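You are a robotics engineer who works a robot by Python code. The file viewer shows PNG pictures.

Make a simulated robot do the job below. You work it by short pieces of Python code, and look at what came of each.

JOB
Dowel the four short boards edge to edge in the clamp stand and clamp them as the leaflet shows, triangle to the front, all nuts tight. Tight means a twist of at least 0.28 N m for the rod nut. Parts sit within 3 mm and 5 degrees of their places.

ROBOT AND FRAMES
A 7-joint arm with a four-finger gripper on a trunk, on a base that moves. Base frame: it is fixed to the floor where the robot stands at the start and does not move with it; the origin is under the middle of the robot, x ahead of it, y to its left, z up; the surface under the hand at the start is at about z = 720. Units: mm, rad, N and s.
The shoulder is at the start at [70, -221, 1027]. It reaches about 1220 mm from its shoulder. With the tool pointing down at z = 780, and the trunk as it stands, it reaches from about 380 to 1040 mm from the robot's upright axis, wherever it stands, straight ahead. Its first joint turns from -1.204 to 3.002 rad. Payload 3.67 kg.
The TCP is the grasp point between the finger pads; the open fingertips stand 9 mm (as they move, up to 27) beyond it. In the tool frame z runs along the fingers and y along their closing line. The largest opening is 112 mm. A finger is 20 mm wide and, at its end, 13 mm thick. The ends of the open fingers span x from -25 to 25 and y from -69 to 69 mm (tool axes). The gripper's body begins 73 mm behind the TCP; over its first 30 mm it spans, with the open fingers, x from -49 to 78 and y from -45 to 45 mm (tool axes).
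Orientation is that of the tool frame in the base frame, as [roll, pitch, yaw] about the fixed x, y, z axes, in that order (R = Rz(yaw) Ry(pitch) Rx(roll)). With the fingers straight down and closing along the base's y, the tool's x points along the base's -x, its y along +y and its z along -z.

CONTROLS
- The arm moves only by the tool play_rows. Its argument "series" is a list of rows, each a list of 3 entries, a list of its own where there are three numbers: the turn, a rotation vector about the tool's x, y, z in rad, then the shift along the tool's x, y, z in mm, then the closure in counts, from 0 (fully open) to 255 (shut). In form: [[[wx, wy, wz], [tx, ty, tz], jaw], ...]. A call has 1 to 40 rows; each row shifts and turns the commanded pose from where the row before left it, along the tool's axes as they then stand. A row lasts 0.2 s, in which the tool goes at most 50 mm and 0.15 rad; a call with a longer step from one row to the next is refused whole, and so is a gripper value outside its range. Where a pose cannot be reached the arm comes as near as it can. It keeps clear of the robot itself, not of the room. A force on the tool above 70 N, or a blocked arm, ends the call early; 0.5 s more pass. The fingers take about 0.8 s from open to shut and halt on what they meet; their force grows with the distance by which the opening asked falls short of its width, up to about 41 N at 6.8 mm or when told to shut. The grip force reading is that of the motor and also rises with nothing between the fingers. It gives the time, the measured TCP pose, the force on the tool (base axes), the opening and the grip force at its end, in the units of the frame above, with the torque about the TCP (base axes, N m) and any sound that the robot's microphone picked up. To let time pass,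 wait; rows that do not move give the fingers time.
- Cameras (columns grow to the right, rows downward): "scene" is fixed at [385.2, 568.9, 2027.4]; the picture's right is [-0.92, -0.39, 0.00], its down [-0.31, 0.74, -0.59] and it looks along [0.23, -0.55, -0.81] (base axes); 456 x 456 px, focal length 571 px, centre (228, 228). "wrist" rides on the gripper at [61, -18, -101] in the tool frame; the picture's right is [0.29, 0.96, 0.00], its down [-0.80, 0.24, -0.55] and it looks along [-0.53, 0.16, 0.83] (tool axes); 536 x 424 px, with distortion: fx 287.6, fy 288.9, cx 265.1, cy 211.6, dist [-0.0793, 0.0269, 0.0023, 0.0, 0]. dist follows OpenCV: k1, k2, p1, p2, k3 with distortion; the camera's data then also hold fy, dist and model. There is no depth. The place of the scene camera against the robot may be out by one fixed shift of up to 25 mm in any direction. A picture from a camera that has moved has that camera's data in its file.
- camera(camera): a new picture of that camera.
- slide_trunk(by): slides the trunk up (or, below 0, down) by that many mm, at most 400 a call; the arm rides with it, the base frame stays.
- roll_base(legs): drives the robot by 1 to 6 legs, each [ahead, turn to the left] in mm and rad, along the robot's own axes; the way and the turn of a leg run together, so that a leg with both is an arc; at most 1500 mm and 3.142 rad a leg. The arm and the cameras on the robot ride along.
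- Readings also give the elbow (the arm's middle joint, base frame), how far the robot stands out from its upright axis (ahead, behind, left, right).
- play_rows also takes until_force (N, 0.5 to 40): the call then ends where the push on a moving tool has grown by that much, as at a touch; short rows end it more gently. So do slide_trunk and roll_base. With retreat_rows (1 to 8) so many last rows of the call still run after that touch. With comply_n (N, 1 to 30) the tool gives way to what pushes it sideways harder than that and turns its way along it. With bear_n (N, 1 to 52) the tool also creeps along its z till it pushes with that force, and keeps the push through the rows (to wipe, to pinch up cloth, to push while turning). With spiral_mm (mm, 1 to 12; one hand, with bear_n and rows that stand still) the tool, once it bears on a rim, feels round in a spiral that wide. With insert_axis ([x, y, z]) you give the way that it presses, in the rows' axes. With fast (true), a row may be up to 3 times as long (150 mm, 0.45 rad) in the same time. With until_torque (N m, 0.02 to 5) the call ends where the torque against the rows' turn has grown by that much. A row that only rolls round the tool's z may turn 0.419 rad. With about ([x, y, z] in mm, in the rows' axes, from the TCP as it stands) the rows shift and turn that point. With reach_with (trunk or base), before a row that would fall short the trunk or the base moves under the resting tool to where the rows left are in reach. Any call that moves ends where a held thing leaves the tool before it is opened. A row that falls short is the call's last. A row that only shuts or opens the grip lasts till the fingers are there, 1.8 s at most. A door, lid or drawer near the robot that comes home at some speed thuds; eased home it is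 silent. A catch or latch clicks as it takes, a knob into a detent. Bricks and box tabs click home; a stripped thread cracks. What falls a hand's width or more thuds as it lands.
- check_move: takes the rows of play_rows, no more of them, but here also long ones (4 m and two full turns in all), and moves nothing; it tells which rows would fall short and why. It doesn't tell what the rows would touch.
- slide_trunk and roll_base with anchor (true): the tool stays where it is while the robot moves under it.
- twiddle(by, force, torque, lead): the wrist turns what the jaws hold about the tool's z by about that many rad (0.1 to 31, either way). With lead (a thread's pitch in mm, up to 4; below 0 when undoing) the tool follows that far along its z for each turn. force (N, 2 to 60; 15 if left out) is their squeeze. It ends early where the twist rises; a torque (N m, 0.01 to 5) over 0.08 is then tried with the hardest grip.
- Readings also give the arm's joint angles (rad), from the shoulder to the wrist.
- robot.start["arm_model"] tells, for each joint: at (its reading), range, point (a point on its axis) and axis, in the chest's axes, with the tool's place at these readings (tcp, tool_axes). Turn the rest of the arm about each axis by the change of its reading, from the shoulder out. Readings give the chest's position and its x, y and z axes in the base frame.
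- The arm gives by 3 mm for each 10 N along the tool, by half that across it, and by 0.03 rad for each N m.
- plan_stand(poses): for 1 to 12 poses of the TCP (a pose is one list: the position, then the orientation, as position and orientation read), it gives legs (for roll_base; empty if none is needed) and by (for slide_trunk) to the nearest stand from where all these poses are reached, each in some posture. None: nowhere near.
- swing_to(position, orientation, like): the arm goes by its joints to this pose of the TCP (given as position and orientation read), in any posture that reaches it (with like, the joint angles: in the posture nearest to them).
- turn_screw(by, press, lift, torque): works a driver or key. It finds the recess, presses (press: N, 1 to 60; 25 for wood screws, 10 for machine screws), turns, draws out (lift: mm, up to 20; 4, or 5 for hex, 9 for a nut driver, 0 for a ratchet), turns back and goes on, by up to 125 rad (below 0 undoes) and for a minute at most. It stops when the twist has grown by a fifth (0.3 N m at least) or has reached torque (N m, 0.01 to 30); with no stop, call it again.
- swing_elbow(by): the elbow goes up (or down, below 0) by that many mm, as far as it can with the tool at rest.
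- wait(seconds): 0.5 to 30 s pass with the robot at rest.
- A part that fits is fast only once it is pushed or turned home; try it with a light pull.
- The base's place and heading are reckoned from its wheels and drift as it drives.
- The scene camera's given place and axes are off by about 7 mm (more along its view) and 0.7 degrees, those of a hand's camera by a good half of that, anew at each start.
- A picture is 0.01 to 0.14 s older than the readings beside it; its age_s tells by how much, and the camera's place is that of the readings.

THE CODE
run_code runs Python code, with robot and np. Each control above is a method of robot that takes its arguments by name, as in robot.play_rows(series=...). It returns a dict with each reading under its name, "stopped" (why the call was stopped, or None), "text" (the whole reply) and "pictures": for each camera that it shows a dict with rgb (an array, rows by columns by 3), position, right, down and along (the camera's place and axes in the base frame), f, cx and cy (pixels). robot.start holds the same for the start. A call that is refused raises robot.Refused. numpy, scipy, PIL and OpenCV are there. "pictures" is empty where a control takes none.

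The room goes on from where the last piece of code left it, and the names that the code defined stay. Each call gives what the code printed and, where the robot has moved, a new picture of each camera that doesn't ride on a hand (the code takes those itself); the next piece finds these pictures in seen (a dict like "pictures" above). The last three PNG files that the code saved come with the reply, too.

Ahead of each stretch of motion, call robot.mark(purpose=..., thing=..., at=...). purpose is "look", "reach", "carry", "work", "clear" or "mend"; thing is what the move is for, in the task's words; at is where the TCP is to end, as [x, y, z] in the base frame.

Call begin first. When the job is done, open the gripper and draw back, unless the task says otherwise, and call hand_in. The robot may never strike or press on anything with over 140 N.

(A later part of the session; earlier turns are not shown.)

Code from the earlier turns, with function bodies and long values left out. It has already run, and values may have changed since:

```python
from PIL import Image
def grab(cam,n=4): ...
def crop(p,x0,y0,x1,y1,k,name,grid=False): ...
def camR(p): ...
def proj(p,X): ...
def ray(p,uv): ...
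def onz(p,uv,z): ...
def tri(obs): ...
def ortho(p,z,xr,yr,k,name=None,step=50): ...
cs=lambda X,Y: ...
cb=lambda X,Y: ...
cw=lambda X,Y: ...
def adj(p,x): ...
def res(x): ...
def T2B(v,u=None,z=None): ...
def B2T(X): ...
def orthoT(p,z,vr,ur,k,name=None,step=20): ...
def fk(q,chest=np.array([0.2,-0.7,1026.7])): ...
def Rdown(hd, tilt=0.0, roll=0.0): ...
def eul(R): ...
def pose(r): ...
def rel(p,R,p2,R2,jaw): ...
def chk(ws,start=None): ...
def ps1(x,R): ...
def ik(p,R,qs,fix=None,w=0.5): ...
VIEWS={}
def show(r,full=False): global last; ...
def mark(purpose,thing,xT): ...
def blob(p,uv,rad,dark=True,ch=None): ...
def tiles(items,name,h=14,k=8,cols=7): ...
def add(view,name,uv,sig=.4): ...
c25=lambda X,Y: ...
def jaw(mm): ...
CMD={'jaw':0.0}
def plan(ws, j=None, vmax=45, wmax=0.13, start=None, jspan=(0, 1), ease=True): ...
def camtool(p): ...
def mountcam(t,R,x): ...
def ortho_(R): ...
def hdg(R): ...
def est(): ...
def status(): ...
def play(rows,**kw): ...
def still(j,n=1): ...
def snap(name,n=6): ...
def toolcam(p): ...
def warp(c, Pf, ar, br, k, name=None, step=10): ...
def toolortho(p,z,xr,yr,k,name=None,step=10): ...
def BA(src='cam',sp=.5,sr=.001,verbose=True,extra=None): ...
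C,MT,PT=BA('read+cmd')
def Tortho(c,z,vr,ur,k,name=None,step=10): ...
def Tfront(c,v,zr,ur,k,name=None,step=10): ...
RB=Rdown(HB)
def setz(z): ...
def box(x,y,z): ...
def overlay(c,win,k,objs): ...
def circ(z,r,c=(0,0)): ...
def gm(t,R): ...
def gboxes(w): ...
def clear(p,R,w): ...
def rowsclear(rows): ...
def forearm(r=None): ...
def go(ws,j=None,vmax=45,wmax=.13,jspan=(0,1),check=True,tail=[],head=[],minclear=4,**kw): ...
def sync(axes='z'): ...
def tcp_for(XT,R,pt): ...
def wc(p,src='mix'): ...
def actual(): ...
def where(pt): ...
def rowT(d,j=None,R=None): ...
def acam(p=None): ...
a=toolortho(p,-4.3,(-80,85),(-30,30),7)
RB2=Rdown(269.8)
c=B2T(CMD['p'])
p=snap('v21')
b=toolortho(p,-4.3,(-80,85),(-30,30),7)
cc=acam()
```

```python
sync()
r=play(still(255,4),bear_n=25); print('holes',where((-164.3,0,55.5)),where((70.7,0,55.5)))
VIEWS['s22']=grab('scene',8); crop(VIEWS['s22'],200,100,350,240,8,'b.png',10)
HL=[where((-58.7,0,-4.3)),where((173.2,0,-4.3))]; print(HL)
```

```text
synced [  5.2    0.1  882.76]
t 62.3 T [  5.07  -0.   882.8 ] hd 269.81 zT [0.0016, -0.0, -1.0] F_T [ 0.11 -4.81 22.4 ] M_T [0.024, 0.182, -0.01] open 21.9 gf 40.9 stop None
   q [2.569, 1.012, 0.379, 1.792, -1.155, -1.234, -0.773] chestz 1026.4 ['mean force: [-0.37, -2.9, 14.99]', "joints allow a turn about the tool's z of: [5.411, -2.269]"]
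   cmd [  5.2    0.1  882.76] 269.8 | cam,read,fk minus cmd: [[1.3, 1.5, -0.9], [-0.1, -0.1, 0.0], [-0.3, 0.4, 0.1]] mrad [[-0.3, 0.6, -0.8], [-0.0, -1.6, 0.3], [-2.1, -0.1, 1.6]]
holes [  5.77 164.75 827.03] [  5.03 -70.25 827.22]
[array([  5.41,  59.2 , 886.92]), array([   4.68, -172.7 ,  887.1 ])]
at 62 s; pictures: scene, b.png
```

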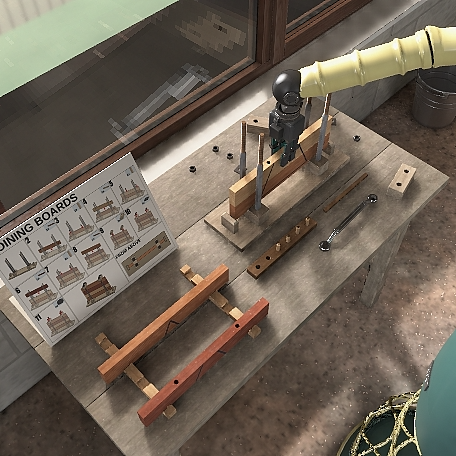

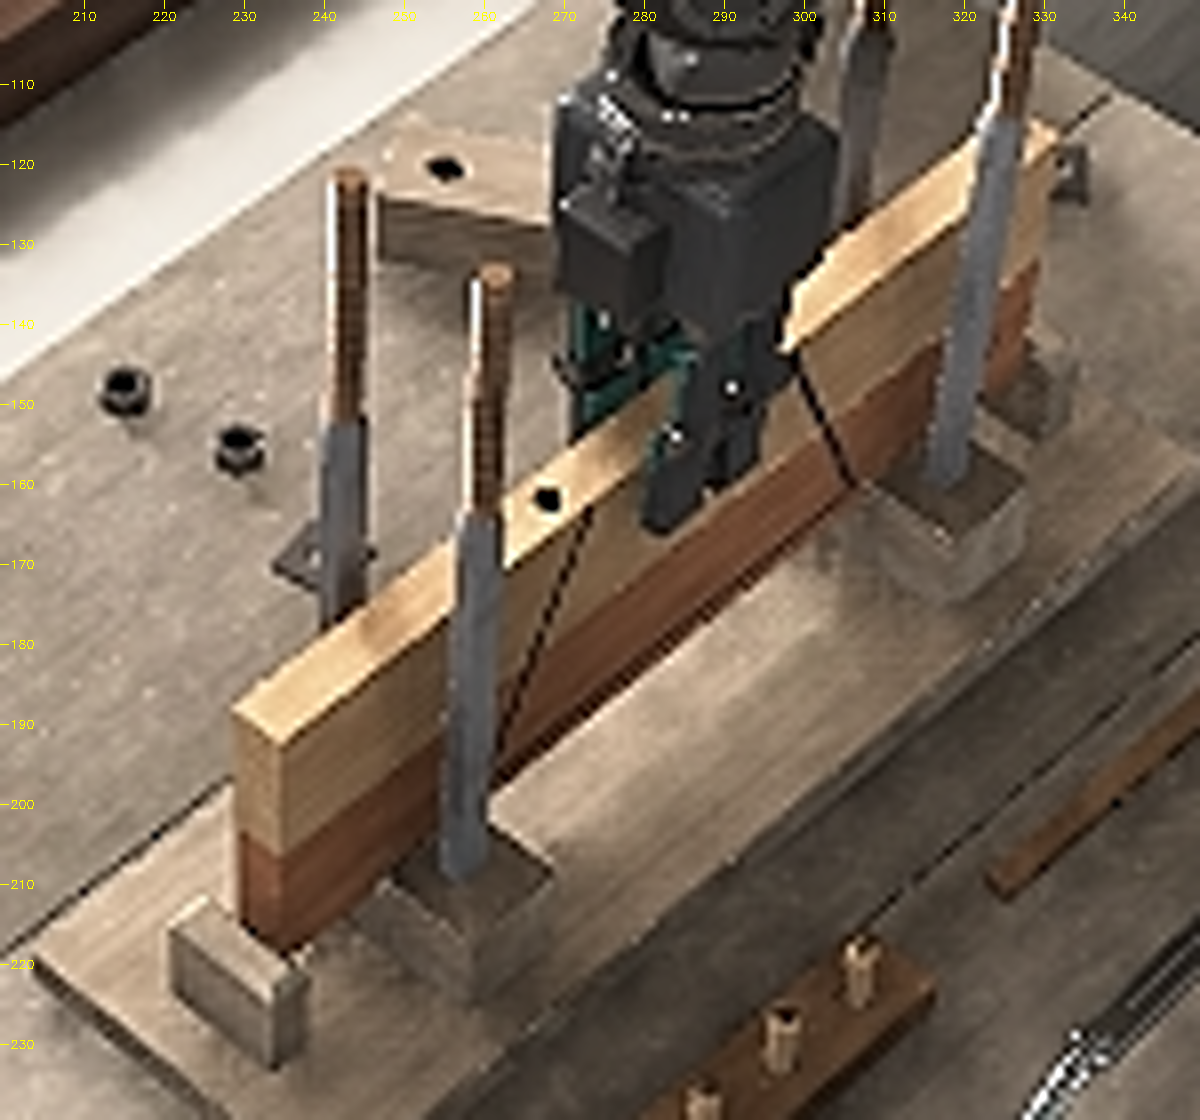

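```python
def liftopen(up,w):
    play([rowT((0,0,up))]+[[[0,0,0],[0,0,0],jaw(w)]]); sync('xyz'); return B2T(CMD['p'])
mark('clear','second board',[5,0,935])
c=liftopen(8,38)
R3=Rdown(269.8,-4); D6=np.array([-139.6,50.5,760.3])
mark('reach','dowel',tcp_for(D6,R3,(-14,0,14.5)))
go([((c[0],c[1],935),RB2),((-70,20,925),RB2),(tcp_for(D6+[0,0,70],R3,(-14,0,14.5)),R3),(tcp_for(D6+[0,0,20],R3,(-14,0,14.5)),R3)],j=jaw(30),vmax=42,jspan=(.3,1))
cc=acam(); print(where((-14,0,14.5))); Tortho(cc,760.3,(-160,-120),(20,150),10,'a.png',5);
```

```text
t 63.2 T [  5.57   0.63 879.  ] hd 269.81 zT [-0.0006, 0.0, -1.0] F_T [ 0.8  -0.11  0.2 ] M_T [-0.009, -0.058, 0.01] open 37.6 gf 0.2 stop None
   q [2.571, 1.012, 0.375, 1.798, -1.157, -1.229, -0.77] chestz 1027.0 ["joints allow a turn about the tool's z of: [5.411, -2.269]"]
   cmd [  5.2    0.1  890.76] 269.8 | cam,read,fk minus cmd: [[1.1, -0.3, -12.5], [0.4, 0.5, -11.8], [0.9, 0.8, -9.0]] mrad [[-0.8, 0.4, 0.1], [0.0, 0.6, 0.3], [-1.9, -1.1, 2.6]]
   synced [  5.46   0.28 879.58]
rows 8 rod clearance (33.9, 'cam', 0)
t 65.3 T [-138.83   33.97  793.5 ] hd 269.93 zT [0.0027, 0.0689, -0.9976] F_T [-0.04 -0.45  0.1 ] M_T [0.007, 0.035, 0.0] open 30.1 gf 0.1 stop None
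   q [2.663, 1.152, 0.248, 2.173, -1.365, -1.089, -0.482] chestz 1026.0 ["joints allow a turn about the tool's z of: [5.585, -2.443]"]
   cmd [-139.65   35.52  793.79] 269.8 | cam,read,fk minus cmd: [[1.5, -0.4, -0.2], [0.8, -1.6, -0.3], [1.1, -1.7, -0.2]] mrad [[-0.7, -1.5, -0.7], [-0.8, -2.6, 2.1], [-2.5, -2.0, 1.2]]
   forearm clearance 111.6
[-138.71   49.08  780.17]
at 65 s; pictures: scene, a.png
```

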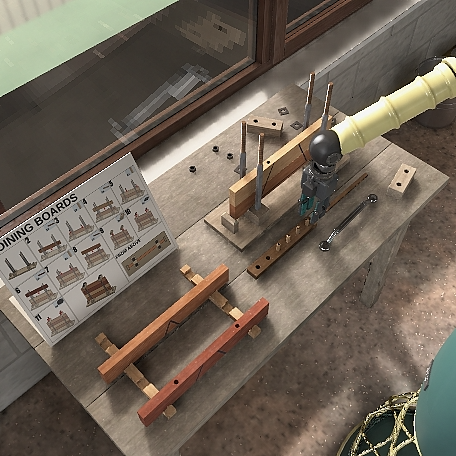

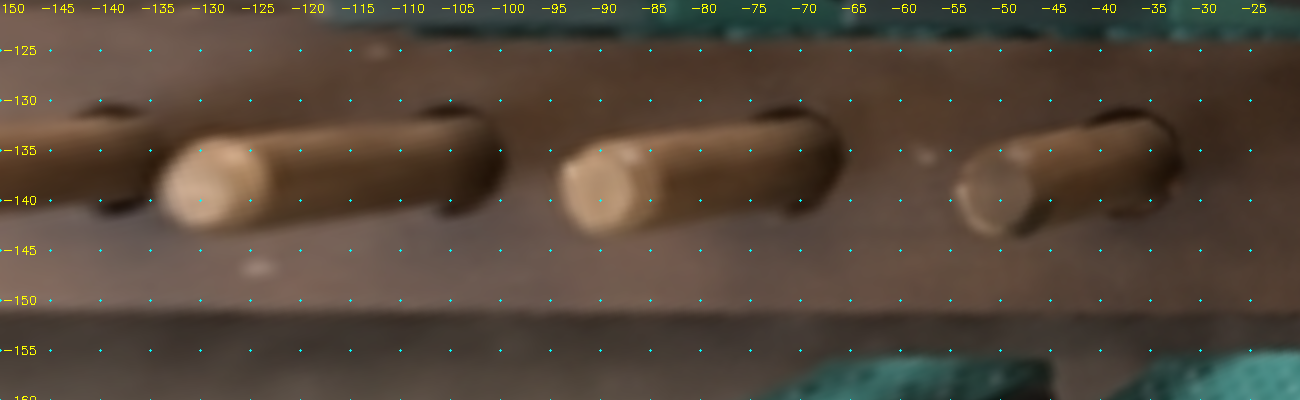

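```python
play([rowT((-.5,1.2,-11),jaw(26)),rowT((0,0,-9),jaw(22))])
p=snap('v23'); a=toolortho(p,14.5,(-40,30),(-20,20),10); m,R=actual(); dt=R.T@(T2B(-139.2,50.3,760.2)-m); DB=R.T@(T2B(-139.2,50.3,725.2)-m); DB[1]=0; print(dt,DB)
play(still(255))
c=B2T(CMD['p']); H3=np.array([4.5,-172.4,887])
mark('carry','dowel to the right hole of the second board',tcp_for(H3-[0,0,17],R3,DB))
go([(c+[0,0,40],R3),((-130,-130,925),R3),((-70,-215,960),R3),(tcp_for(H3+[-.5,-14,18],R3,DB),R3),(tcp_for(H3+[-.5,0,6],R3,DB),R3)],vmax=45)
print('tip',where(DB)); cc=acam(); p=snap('v24'); b=toolortho(p,14.5,(-40,30),(-20,20),10); Image.fromarray(np.hstack([a,b])).save('b.png')
Tortho(cc,887,(-20,30),(-230,-110),10,'a.png',5);
```

```text
t 66.2 T [-140.57   35.85  774.2 ] hd 269.93 zT [0.0007, 0.0689, -0.9976] F_T [-0.17 -0.39  0.  ] M_T [0.022, -0.002, 0.0] open 21.8 gf 0.0 stop None
   q [2.625, 1.141, 0.243, 2.175, -1.389, -1.049, -0.468] chestz 1026.1 ["joints allow a turn about the tool's z of: [5.585, -2.443]"]
   cmd [-140.15   36.72  773.79] 269.8 | cam,read,fk minus cmd: [[1.0, 0.1, 0.5], [-0.4, -0.9, 0.4], [0.1, -1.2, 1.2]] mrad [[-1.4, 0.1, 0.2], [-0.8, -0.6, 2.2], [-2.3, -2.4, 1.5]]
[-13.41  -1.    15.33] [-11.02   0.    50.25]
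t 66.7 T [-140.18   36.23  774.7 ] hd 269.93 zT [0.0007, 0.0699, -0.9976] F_T [0.52 0.86 1.4 ] M_T [0.067, 0.049, -0.02] open 9.9 gf 41.2 stop None
   q [2.625, 1.141, 0.243, 2.173, -1.388, -1.049, -0.471] chestz 1026.1 ['mean force: [0.12, 0.1, 1.06]', "joints allow a turn about the tool's z of: [5.585, -2.443]"]
   cmd [-140.15   36.72  773.79] 269.8 | cam,read,fk minus cmd: [[1.3, 0.4, 0.9], [-0.0, -0.5, 0.9], [0.9, -1.3, 1.3]] mrad [[0.0, 0.1, 0.5], [0.2, -0.6, 2.2], [-2.0, -2.7, 2.3]]
rows 11 rod clearance (10.6, 'box', 10)
t 70.7 T [   4.73 -187.37  940.1 ] hd 269.7 zT [0.002, 0.0689, -0.9976] F_T [-0.58  0.09 -0.4 ] M_T [-0.004, 0.009, -0.02] open 9.9 gf 41.2 stop None
   q [2.548, 1.463, 0.777, 1.669, -1.407, -1.703, -1.0] chestz 1023.5 ["joints allow a turn about the tool's z of: [4.014, -1.92]"]
   cmd [   3.95 -186.89  942.36] 269.8 | cam,read,fk minus cmd: [[1.9, 0.1, -2.5], [0.8, -0.5, -2.3], [1.6, -0.6, -1.5]] mrad [[-0.9, 0.8, -0.4], [-0.8, -1.6, -1.9], [-3.3, -2.5, 0.9]]
   forearm clearance 81.2
tip [   5.18 -172.97  890.99]
at 71 s; pictures: scene, b.png, a.png
```

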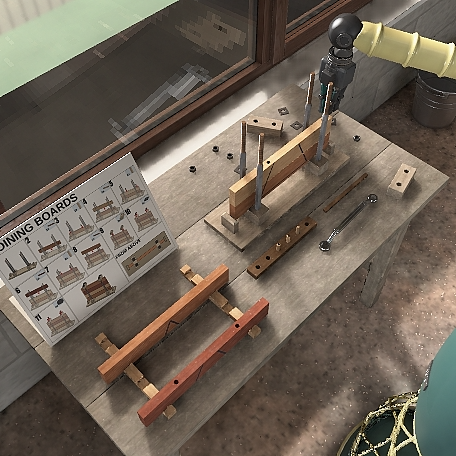

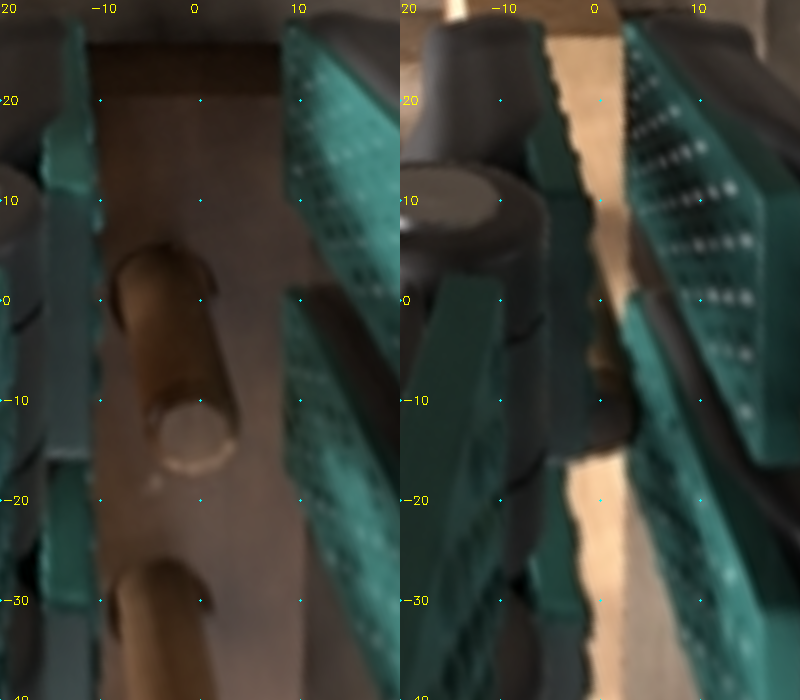

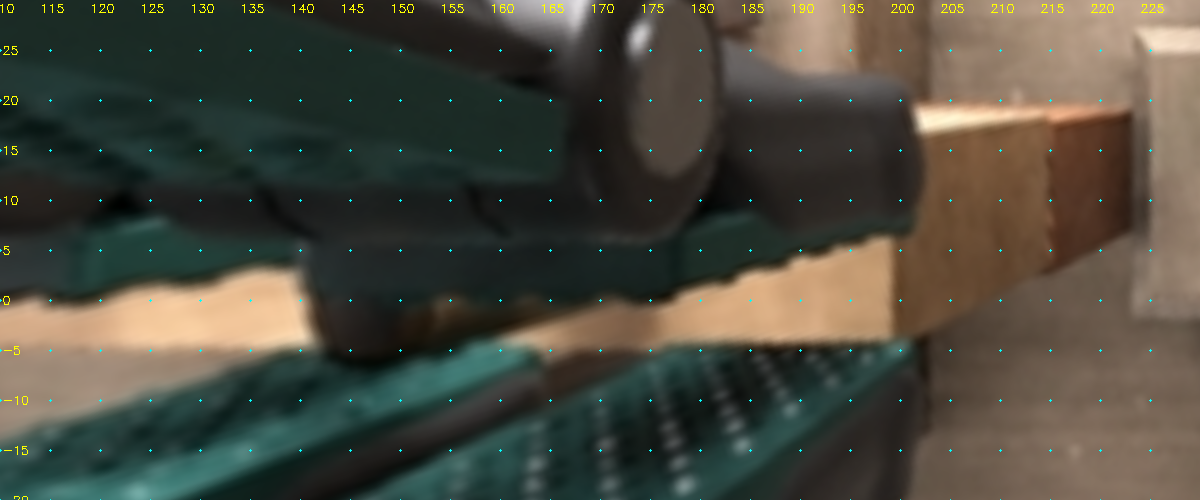

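```python
DB=np.array([-10.4,0,50.6]); H3=np.array([5.9,-171.7,887]); t=where(DB); print(t)
mark('work','dowel into the right hole of the second board',tcp_for(H3-[0,0,17],R3,DB))
r=play([rowT((H3[0]-t[0],H3[1]-t[1],-1))]+[rowT((0,0,-4))]*7,until_force=12)
print('tip',where(DB))
```

```text
[   5.18 -173.56  890.6 ]
t 72.2 T [   7.58 -187.73  937.1 ] hd 269.87 zT [-0.0004, 0.0739, -0.9973] F_T [-0.42  2.1   3.6 ] M_T [0.124, -0.014, 0.05] open 9.9 gf 41.1 stop stopped in row 5: the force on the tool changed by as much as was asked; the commanded pose now lies on the row's line, as far along as the tool got
   q [2.545, 1.461, 0.771, 1.665, -1.4, -1.693, -1.004] chestz 1023.4 ["joints allow a turn about the tool's z of: [4.014, -1.92]", "stopped in row 5: the force on the tool changed by as much as was asked; the commanded pose now lies on the row's line, as far along as the tool got"]
   cmd [   4.67 -185.03  913.36] 269.8 | cam,read,fk minus cmd: [[3.7, -2.7, 23.1], [2.9, -2.7, 23.7], [2.0, -1.6, 23.8]] mrad [[5.9, 0.0, 0.7], [4.2, 0.6, 1.3], [3.5, -0.0, 2.1]]
tip [   7.33 -173.41  887.37]
at 72 s; pictures: scene
```

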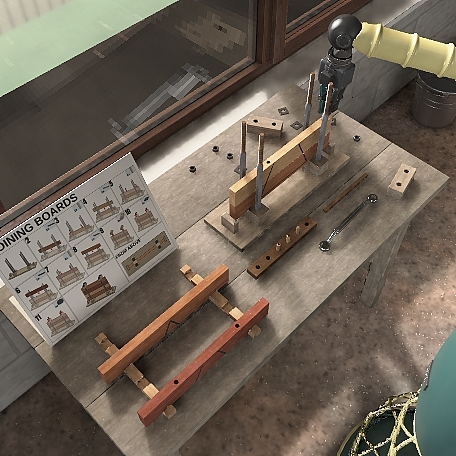

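```python
sync()
cc=acam(); p=snap('v25'); b=toolortho(p,14.5,(-40,30),(-20,20),10); a=toolortho(VIEWS['v24'],14.5,(-40,30),(-20,20),10); Image.fromarray(np.hstack([a,b])).save('b.png')
Tortho(cc,887,(-20,30),(-230,-110),10,'a.png',5);
```

```text
synced [   4.67 -185.03  937.05]
at 72 s; pictures: b.png, a.png
```

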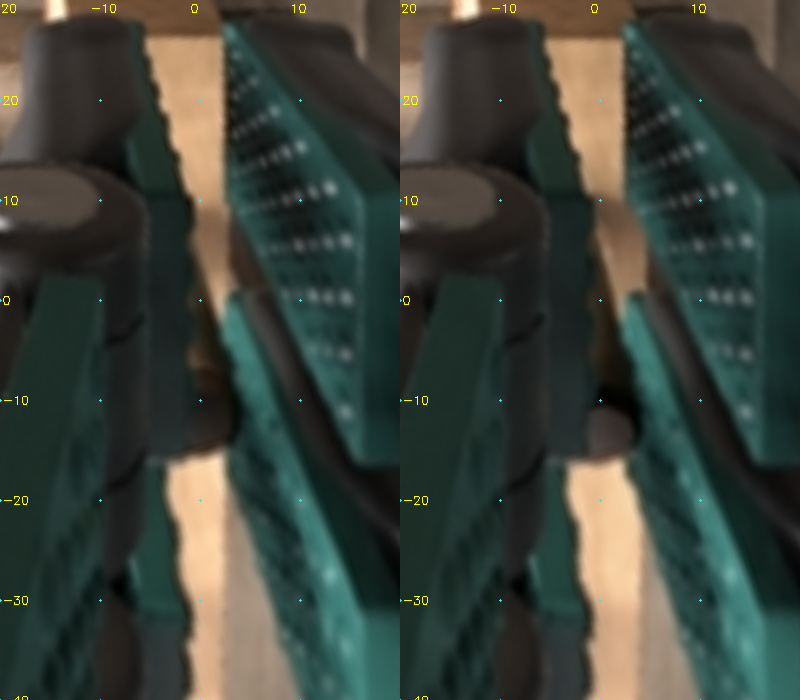

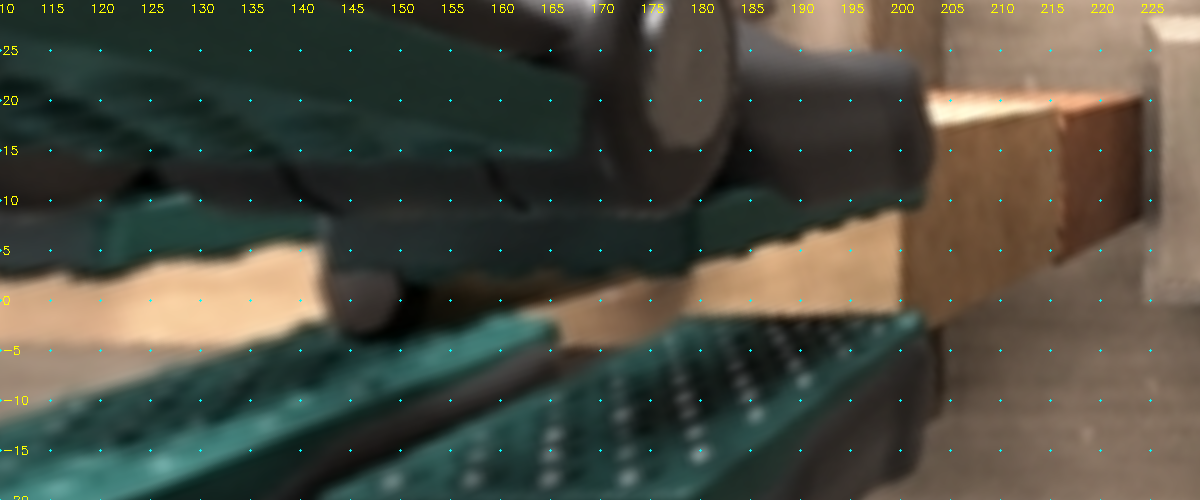

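```python
def vaxis(): return (CMD['R'].T@np.array([0,0,-1.])).tolist()
r=play(still(255,3),bear_n=14,spiral_mm=3,insert_axis=vaxis()); print('tip',where(DB))
```

```text
t 78.0 T [   4.22 -184.77  927.4 ] hd 269.53 zT [0.0053, 0.0888, -0.996] F_T [-0.71  2.3   2.9 ] M_T [0.126, 0.062, 0.04] open 9.9 gf 41.1 stop stopped in row 3: it sank and bears again, or is held from two sides; the commanded pose is now the measured one
   q [2.546, 1.471, 0.763, 1.676, -1.398, -1.674, -0.993] chestz 1023.3 ['mean force: [0.9, 0.57, 7.8]', "joints allow a turn about the tool's z of: [4.014, -1.92]", 'the tool went since the first touch: [0.5, 3.3, -8.1]', 'stopped in row 3: it sank and bears again, or is held from two sides; the commanded pose is now the measured one']
   cmd [   4.67 -185.03  937.05] 269.8 | cam,read,fk minus cmd: [[0.7, 2.6, -8.9], [-0.4, 0.3, -9.7], [-1.3, 3.6, -7.6]] mrad [[18.5, -2.5, -7.0], [19.2, -4.7, -5.1], [17.9, -4.7, -5.3]]
tip [   4.41 -168.38  878.86]
at 78 s; pictures: scene
```

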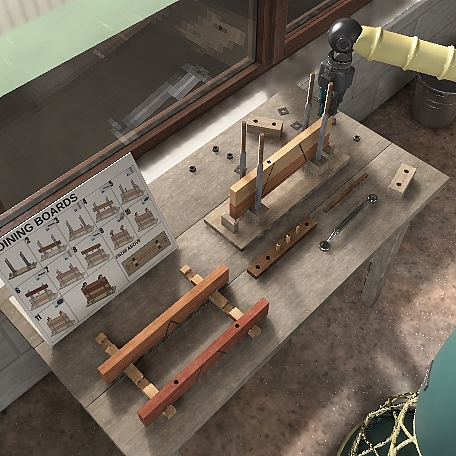

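```python
def syncall():
    m,R=actual(); CMD['p']=m; CMD['R']=R
syncall()
cc=acam(); p=snap('v26',10); b=toolortho(p,14.5,(-40,30),(-20,20),12); a=toolortho(VIEWS['v25'],14.5,(-40,30),(-20,20),12); im=np.hstack([a,b]); Image.fromarray((255*(im/255)**.6).astype(np.uint8)).save('b.png')
Tortho(cc,887,(-20,30),(-230,-110),10,'a.png',5)
VIEWS['s26']=grab('scene',8); crop(VIEWS['s26'],295,85,355,145,14,'c.png',10)
```

```text
at 78 s; pictures: b.png, a.png, c.png
```

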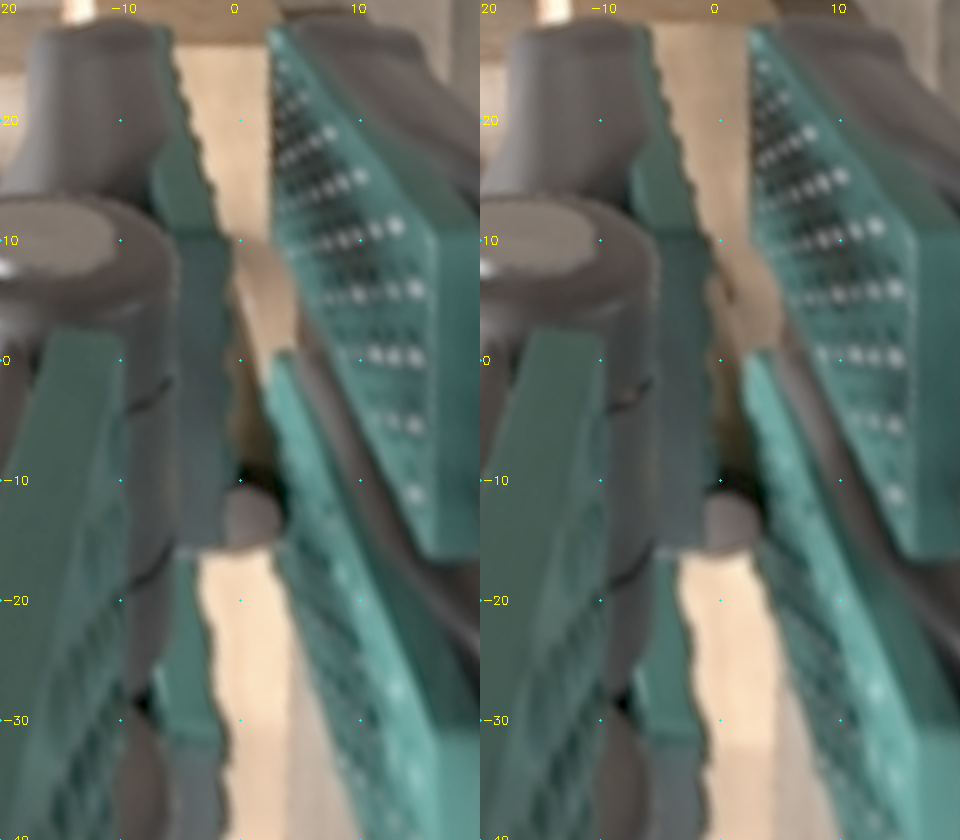

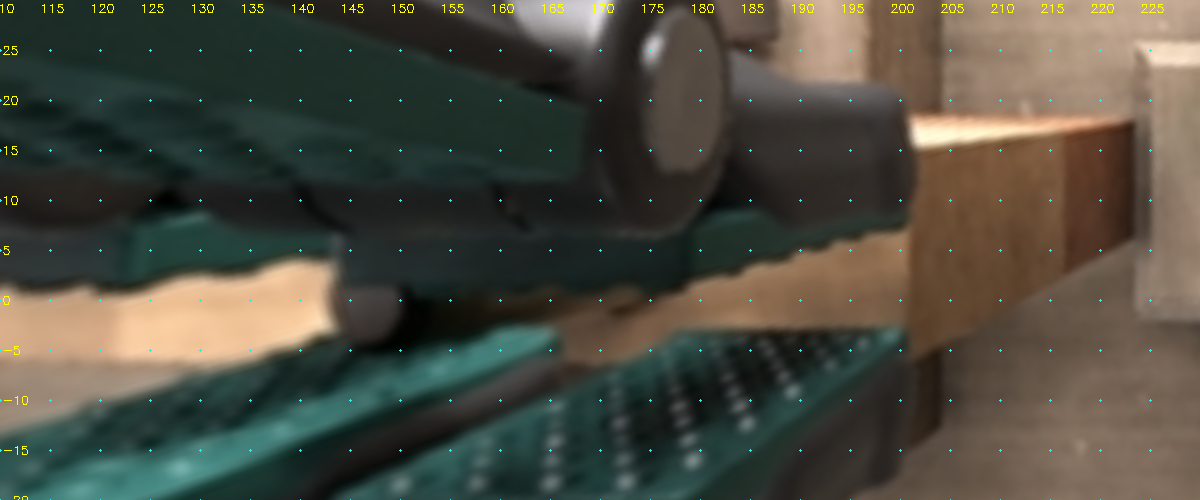

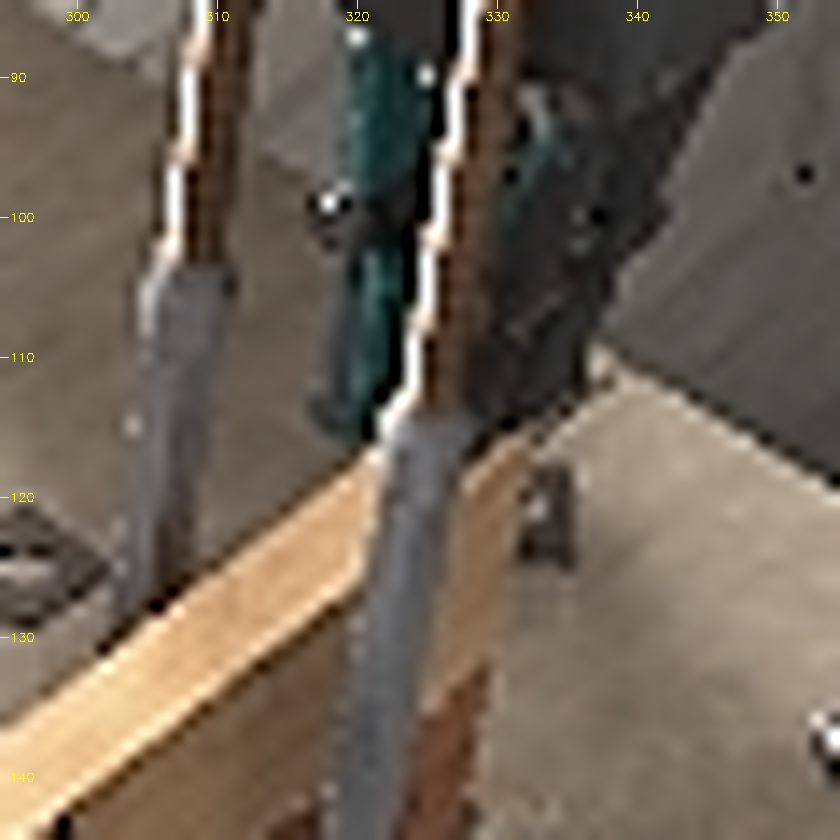

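```python
mark('mend','dowel leaning in the right hole of the second board',B2T(CMD['p']))
play(still(jaw(22)))
cc=acam(); p=snap('v27',8); b=toolortho(p,14.5,(-40,30),(-20,20),12); Image.fromarray((255*(b/255)**.7).astype(np.uint8)).save('b.png')
Tortho(cc,905,(-20,30),(-220,-130),10,'a.png',5);
```

```text
t 79.5 T [   3.61 -177.9   931.4 ] hd 269.53 zT [0.0103, 0.0818, -0.9966] F_T [ 0.61 -0.18  0.6 ] M_T [-0.007, -0.035, -0.05] open 21.6 gf 0.1 stop None
   q [2.552, 1.463, 0.766, 1.698, -1.405, -1.677, -0.967] chestz 1024.4 ['mean force: [-0.26, 0.02, 0.27]', "joints allow a turn about the tool's z of: [4.014, -1.92]"]
   cmd [   4.08 -183.2   928.35] 269.48 | cam,read,fk minus cmd: [[0.8, 3.7, 3.6], [-0.5, 5.3, 3.1], [-0.8, 3.3, 8.8]] mrad [[-7.2, -6.8, -4.7], [-6.4, -5.7, 0.3], [-14.6, -10.5, -0.0]]
at 80 s; pictures: scene, b.png, a.png
```

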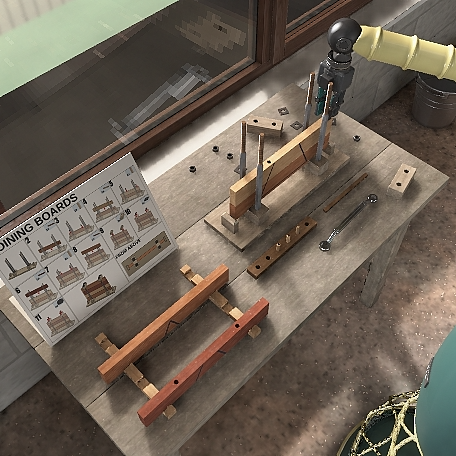

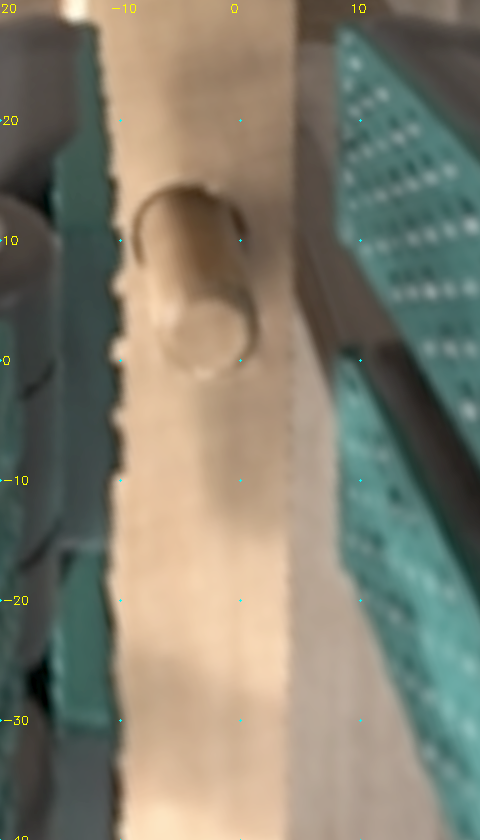

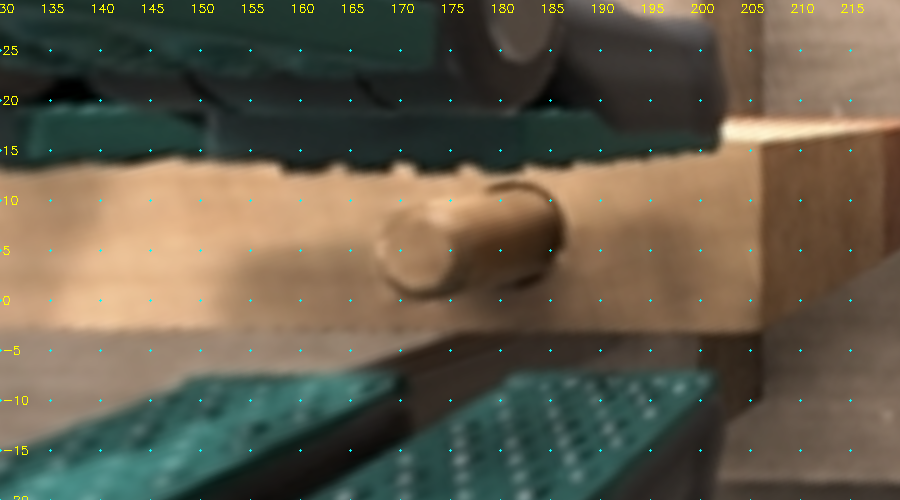

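```python
syncall(); c=B2T(CMD['p']); R4=Rdown(269.8); D5=np.array([-139.2,90.2,760.2])
mark('reach','dowel',tcp_for(D5,R4,(-14,0,14)))
go([(c+[0,-22,26],CMD['R']),((-75,-215,958),R3),((-135,-120,925),R3),(tcp_for(D5+[0,-10,70],R4,(-14,0,14)),R4),(tcp_for(D5+[0,0,20],R4,(-14,0,14)),R4)],j=jaw(30),vmax=45,minclear=2)
cc=acam(); print(where((-14,0,14))); Tortho(cc,760.2,(-160,-120),(55,185),10,'a.png',5);
```

```text
rows 12 rod clearance (8.8, 'box', 0)
t 83.3 T [-137.52   72.35  792.3 ] hd 269.81 zT [-0.0056, 0.005, -1.0] F_T [ 1.19  0.26 -0.1 ] M_T [-0.002, 0.032, 0.01] open 29.6 gf 0.1 stop None
   q [2.272, 1.225, 0.735, 2.164, -1.47, -1.309, -0.353] chestz 1024.5 ["joints allow a turn about the tool's z of: [3.316, -2.618]"]
   cmd [-139.25   76.2   794.2 ] 269.8 | cam,read,fk minus cmd: [[2.6, -2.8, -1.8], [1.7, -3.8, -1.9], [1.8, -4.1, -2.1]] mrad [[6.3, 5.3, -3.0], [5.0, 5.6, 0.3], [5.4, 3.4, -0.6]]
   forearm clearance 77.9
[-137.48   86.52  778.46]
at 83 s; pictures: scene, a.png
```

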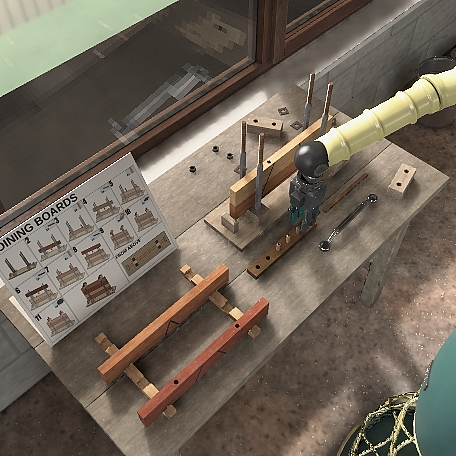

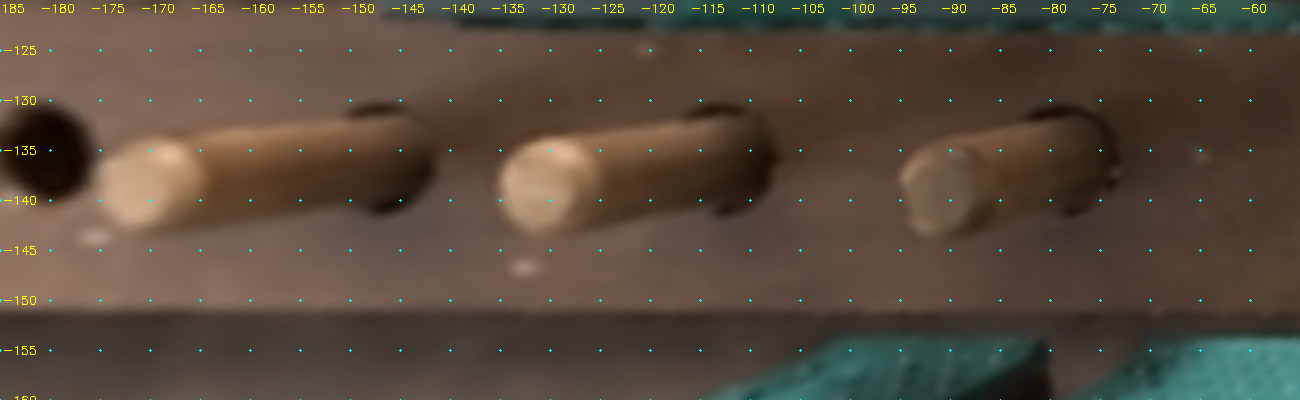

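```python
syncall(); D5=np.array([-139.2,91.0,760.2])
go([(tcp_for(D5+[0,0,10],R4,(-14.5,0,13.5)),R4),(tcp_for(D5,R4,(-14.5,0,13.5)),R4)],j=jaw(20),vmax=10)
p=snap('v28'); a=toolortho(p,13.5,(-40,30),(-20,20),12,'a.png'); m,R=actual(); dt=R.T@(T2B(D5)-m); print(dt)
```

```text
rows 3 rod clearance (60.2, 'ball', 0)
t 84.4 T [-140.82   76.52  773.  ] hd 269.76 zT [-0.0006, 0.0, -1.0] F_T [-0.44 -0.5   0.3 ] M_T [0.054, -0.054, 0.01] open 19.9 gf 0.1 stop None
   q [2.246, 1.206, 0.719, 2.171, -1.499, -1.274, -0.328] chestz 1024.5 ["joints allow a turn about the tool's z of: [3.316, -2.618]"]
   cmd [-139.25   76.5   773.7 ] 269.8 | cam,read,fk minus cmd: [[0.6, 2.5, -1.3], [-1.6, 0.0, -0.7], [-1.7, 0.7, -0.3]] mrad [[0.2, 0.3, -3.3], [0.0, 0.6, -0.7], [-1.6, -0.7, 0.1]]
   forearm clearance 79.5
[-13.7   -1.16  12.87]
at 84 s; pictures: scene, a.png
```

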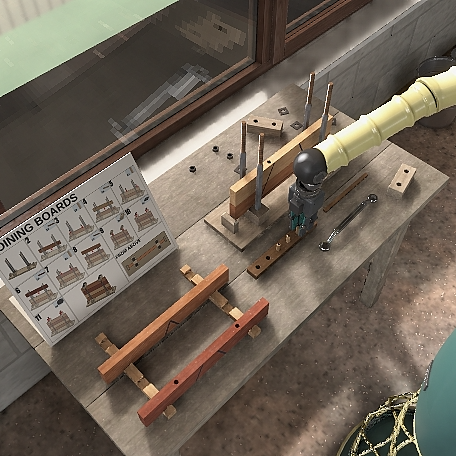

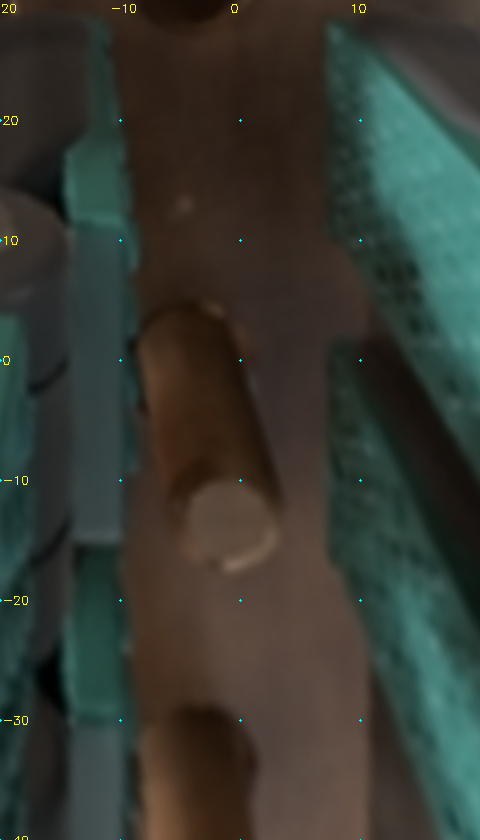

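```python
play([[[0,0,0],[0,-1.1,0],jaw(15)]]+still(255)); p=snap('v29'); a=toolortho(p,13.5,(-40,30),(-20,20),12); m,R=actual(); dt=R.T@(T2B(D5)-m); print(dt)
DB=np.array([dt[0],0,dt[2]+35]); c=B2T(CMD['p']); H4=np.array([5.2,59.5,887])
mark('carry','dowel to the left hole of the second board',tcp_for(H4-[0,0,17],R4,DB))
go([(c+[0,0,40],R4),((-100,35,930),R4),((-40,25,955),R4),(tcp_for(H4+[0,-3,16],R4,DB),R4),(tcp_for(H4+[0,0,7],R4,DB),R4)],vmax=42)
print('tip',where(DB)); cc=acam(); p=snap('v30'); b=toolortho(p,13.5,(-40,30),(-20,20),12); im=np.hstack([a,b]); Image.fromarray((255*(im/255)**.7).astype(np.uint8)).save('b.png')
Tortho(cc,887,(-20,30),(-20,120),10,'a.png',5)
VIEWS['s30']=grab('scene',8); sc=dict(C['s0'],rgb=VIEWS['s30']['rgb']); m,R=actual()
im=overlay(sc,(245,130,295,180),16,[(circ(DB[2],5,DB[:2])[0]@R.T+m,circ(0,1)[1],(0,255,0)),(T2B(circ(887,5.2,H4[:2])[0]),circ(0,1)[1],(0,255,255))]); Image.fromarray(im).save('c.png')
```

```text
t 85.1 T [-139.37   77.21  772.8 ] hd 269.81 zT [-0.0006, 0.002, -1.0] F_T [-1.19 -0.26  0.1 ] M_T [0.033, 0.024, 0.02] open 10.1 gf 40.4 stop None
   q [2.244, 1.206, 0.717, 2.166, -1.497, -1.271, -0.332] chestz 1024.5 ["joints allow a turn about the tool's z of: [3.316, -2.618]"]
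   cmd [-138.15   76.5   773.7 ] 269.8 | cam,read,fk minus cmd: [[-0.3, 2.0, -0.3], [-1.2, 0.7, -0.9], [-1.3, -0.3, -1.9]] mrad [[1.5, 0.1, -1.8], [2.0, 0.6, 0.3], [-0.2, 2.0, -1.7]]
[-13.84  -0.1   12.61]
rows 8 rod clearance (30.0, 'box', 7)
t 87.3 T [  5.    46.35 940.1 ] hd 269.76 zT [-0.0006, 0.0, -1.0] F_T [-0.39  0.7  -0.7 ] M_T [-0.015, 0.037, 0.02] open 10.1 gf 41.1 stop None
   q [2.358, 1.1, 0.822, 1.775, -1.255, -1.485, -0.651] chestz 1024.4 ["joints allow a turn about the tool's z of: [5.061, -2.269]"]
   cmd [  5.15  45.66 941.61] 269.8 | cam,read,fk minus cmd: [[0.3, 0.8, -1.1], [-0.1, 0.7, -1.5], [-0.3, 0.6, -0.5]] mrad [[0.9, 0.1, -2.3], [0.0, 0.6, -0.7], [0.9, -3.1, 0.4]]
   forearm clearance 88.2
tip [  4.94  60.08 893.03]
at 87 s; pictures: scene, b.png, a.png, c.png
```

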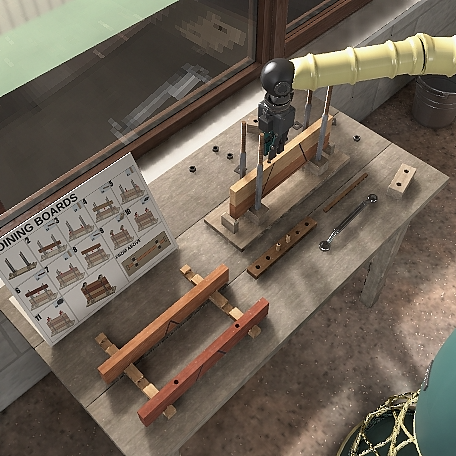

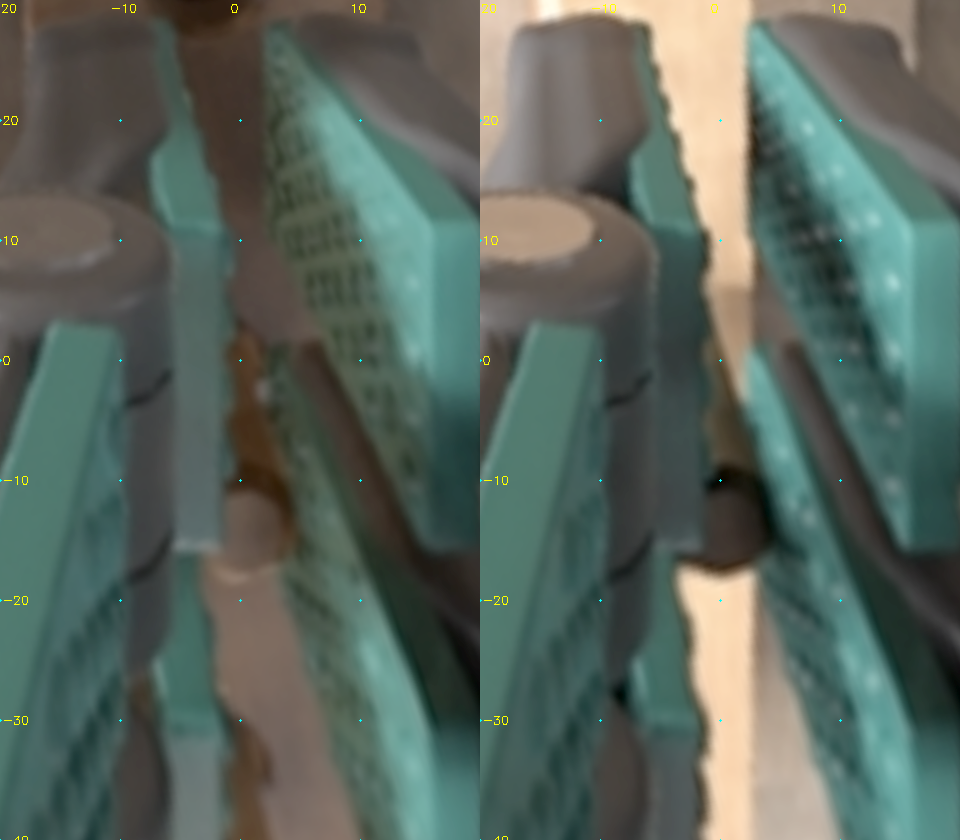

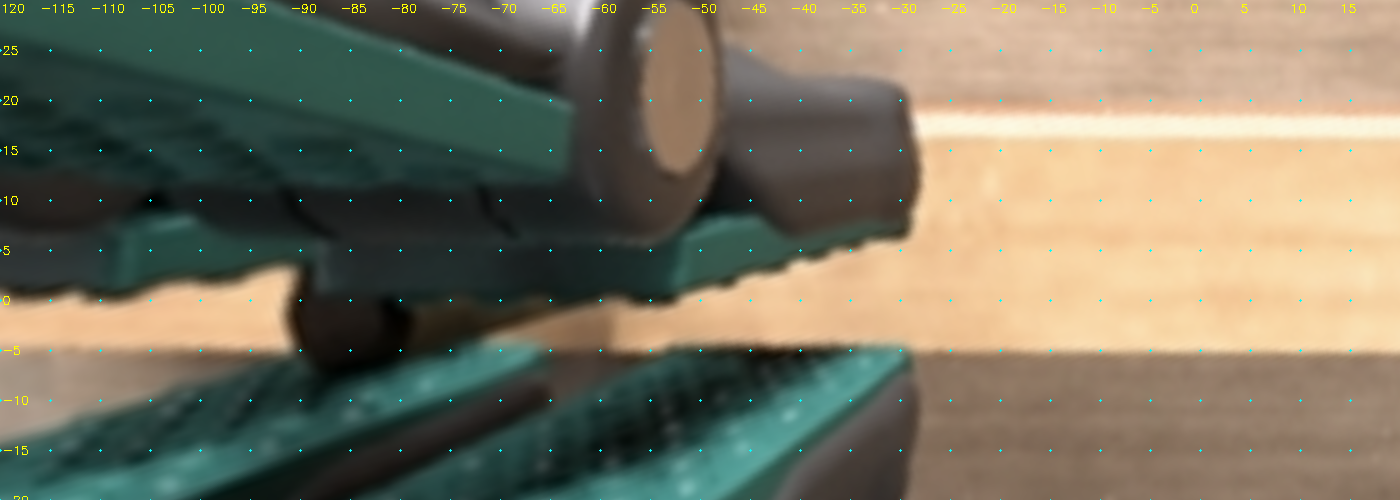

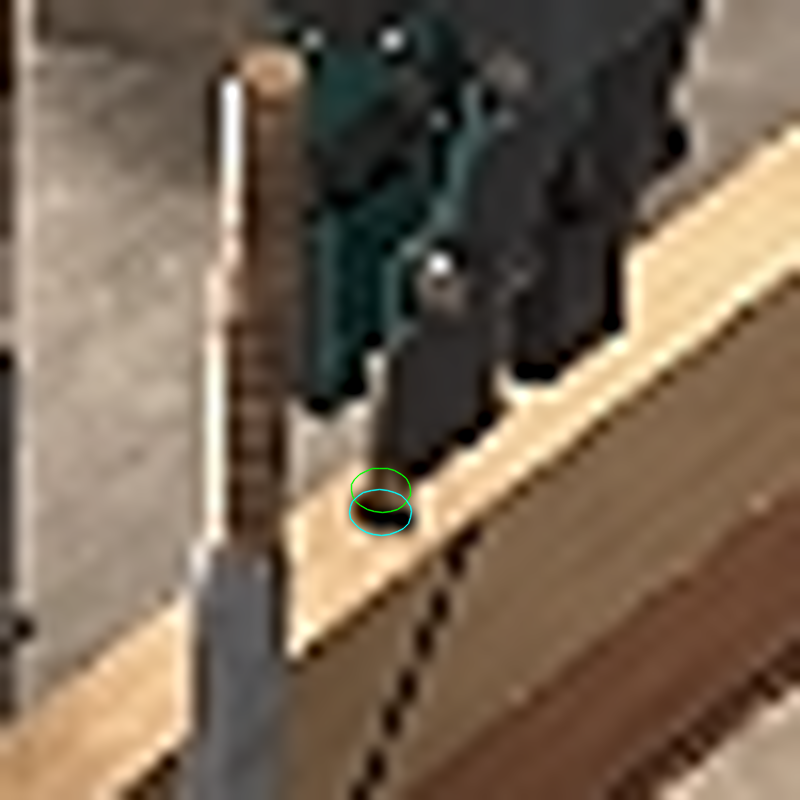

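```python
mark('work','dowel into the left hole of the second board',tcp_for(H4-[0,0,17],R4,DB))
r=play([rowT((.5,-.7,-3))]+[rowT((0,0,-4))]*6,until_force=10)
print('tip',where(DB))
```

```text
t 88.8 T [  4.82  44.66 930.  ] hd 269.76 zT [-0.0006, 0.0, -1.0] F_T [-0.85 -0.56  0.  ] M_T [-0.022, 0.002, -0.01] open 10.1 gf 40.8 stop stopped in row 5: the force on the tool changed by as much as was asked; the commanded pose now lies on the row's line, as far along as the tool got
   q [2.344, 1.103, 0.826, 1.775, -1.262, -1.48, -0.649] chestz 1022.0 ["joints allow a turn about the tool's z of: [5.236, -2.269]", "stopped in row 5: the force on the tool changed by as much as was asked; the commanded pose now lies on the row's line, as far along as the tool got"]
   cmd [  5.65  44.96 914.61] 269.8 | cam,read,fk minus cmd: [[1.5, 1.4, 16.3], [-0.8, -0.3, 15.4], [0.6, 0.5, 16.7]] mrad [[0.1, -0.8, -3.3], [0.0, 0.6, -0.7], [-0.1, -0.7, -1.9]]
tip [  5.8   59.1  883.17]
at 89 s; pictures: scene
```

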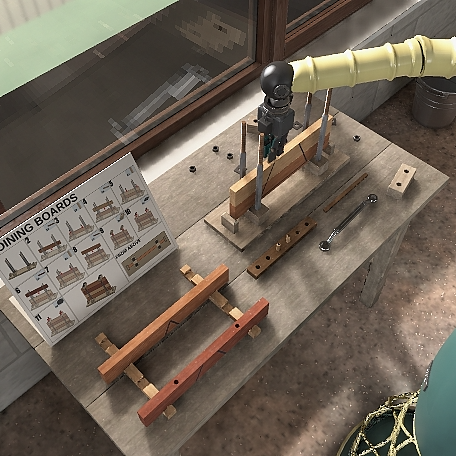

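```python
sync()
r=play([rowT((0,0,-3))]*6,until_force=12)
print('tip',where(DB))
```

```text
synced [  5.65  44.96 930.71]
t 90.3 T [  4.55  46.92 916.9 ] hd 269.64 zT [0.0016, 0.004, -1.0] F_T [-0.24 -0.74  7.9 ] M_T [0.039, -0.017, 0.01] open 10.1 gf 41.1 stop None
   q [2.332, 1.107, 0.813, 1.785, -1.272, -1.452, -0.644] chestz 1022.3 ["joints allow a turn about the tool's z of: [5.236, -2.269]"]
   cmd [  5.65  44.96 912.71] 269.8 | cam,read,fk minus cmd: [[0.6, 2.8, 4.9], [-1.1, 2.0, 4.2], [-0.3, 1.1, 2.8]] mrad [[3.4, -1.8, -2.7], [4.0, -1.6, -2.7], [4.1, -1.6, -3.3]]
tip [  5.21  60.77 869.26]
at 90 s; pictures: scene
```

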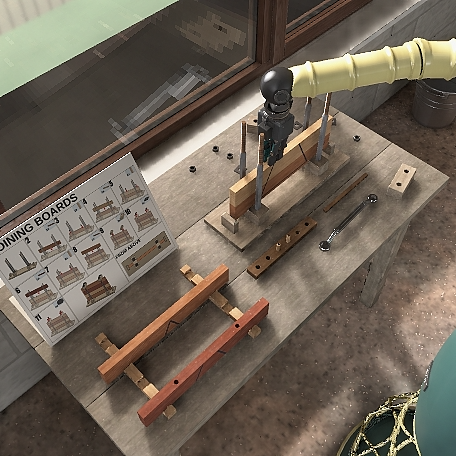

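```python
mark('clear','dowel',[5,45,950])
c=liftopen(4.5,26); p=snap('v31'); toolortho(p,13.5,(-40,30),(-20,20),12,'b.png')
mark('reach','third board (red)',[-238,530,782])
go([((c[0],c[1]-3,950),R4),((-110,35,940),R4),((-190,300,890),RB),((-238,480,865),RB)],j=jaw(48),vmax=47)
cc=acam(); print(where((0,0,0))); Tortho(cc,786.7,(-265,-210),(400,640),6.5,'a.png',10);
```

```text
t 91.0 T [  3.5   45.53 918.1 ] hd 269.76 zT [-0.0016, -0.002, -1.0] F_T [ 1.   -0.35 -0.8 ] M_T [-0.004, 0.009, -0.02] open 25.8 gf 0.2 stop None
   q [2.335, 1.101, 0.812, 1.784, -1.267, -1.461, -0.646] chestz 1022.1 ["joints allow a turn about the tool's z of: [5.236, -2.269]"]
   cmd [  5.65  44.96 917.21] 269.8 | cam,read,fk minus cmd: [[0.0, 2.5, 1.0], [-2.2, 0.6, 0.9], [-1.3, 2.1, 0.7]] mrad [[-1.5, 5.7, -1.0], [-2.0, 1.6, -0.7], [-3.2, 3.9, 1.2]]
   synced [  3.92  46.34 918.2 ]
rows 15 rod clearance (30.1, 'box', 0)
t 94.9 T [-239.45  479.2   865.  ] hd 269.87 zT [-0.0016, 0.0, -1.0] F_T [-0.06  0.95  0.8 ] M_T [-0.006, -0.013, 0.01] open 47.4 gf 1.2 stop None
   q [2.142, 0.382, 1.033, 1.943, -1.145, -1.136, 0.134] chestz 1024.2 ["joints allow a turn about the tool's z of: [3.665, -3.142]"]
   cmd [-238.  480.  865.] 269.75 | cam,read,fk minus cmd: [[-0.6, 0.5, -0.8], [-1.4, -0.8, 0.0], [-1.3, -1.9, -0.1]] mrad [[0.2, 2.7, 0.9], [0.0, 1.6, 2.1], [-2.1, 0.5, 3.0]]
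   forearm clearance 196.7
[-239.41  479.12  864.85]
at 95 s; pictures: scene, b.png, a.png
```

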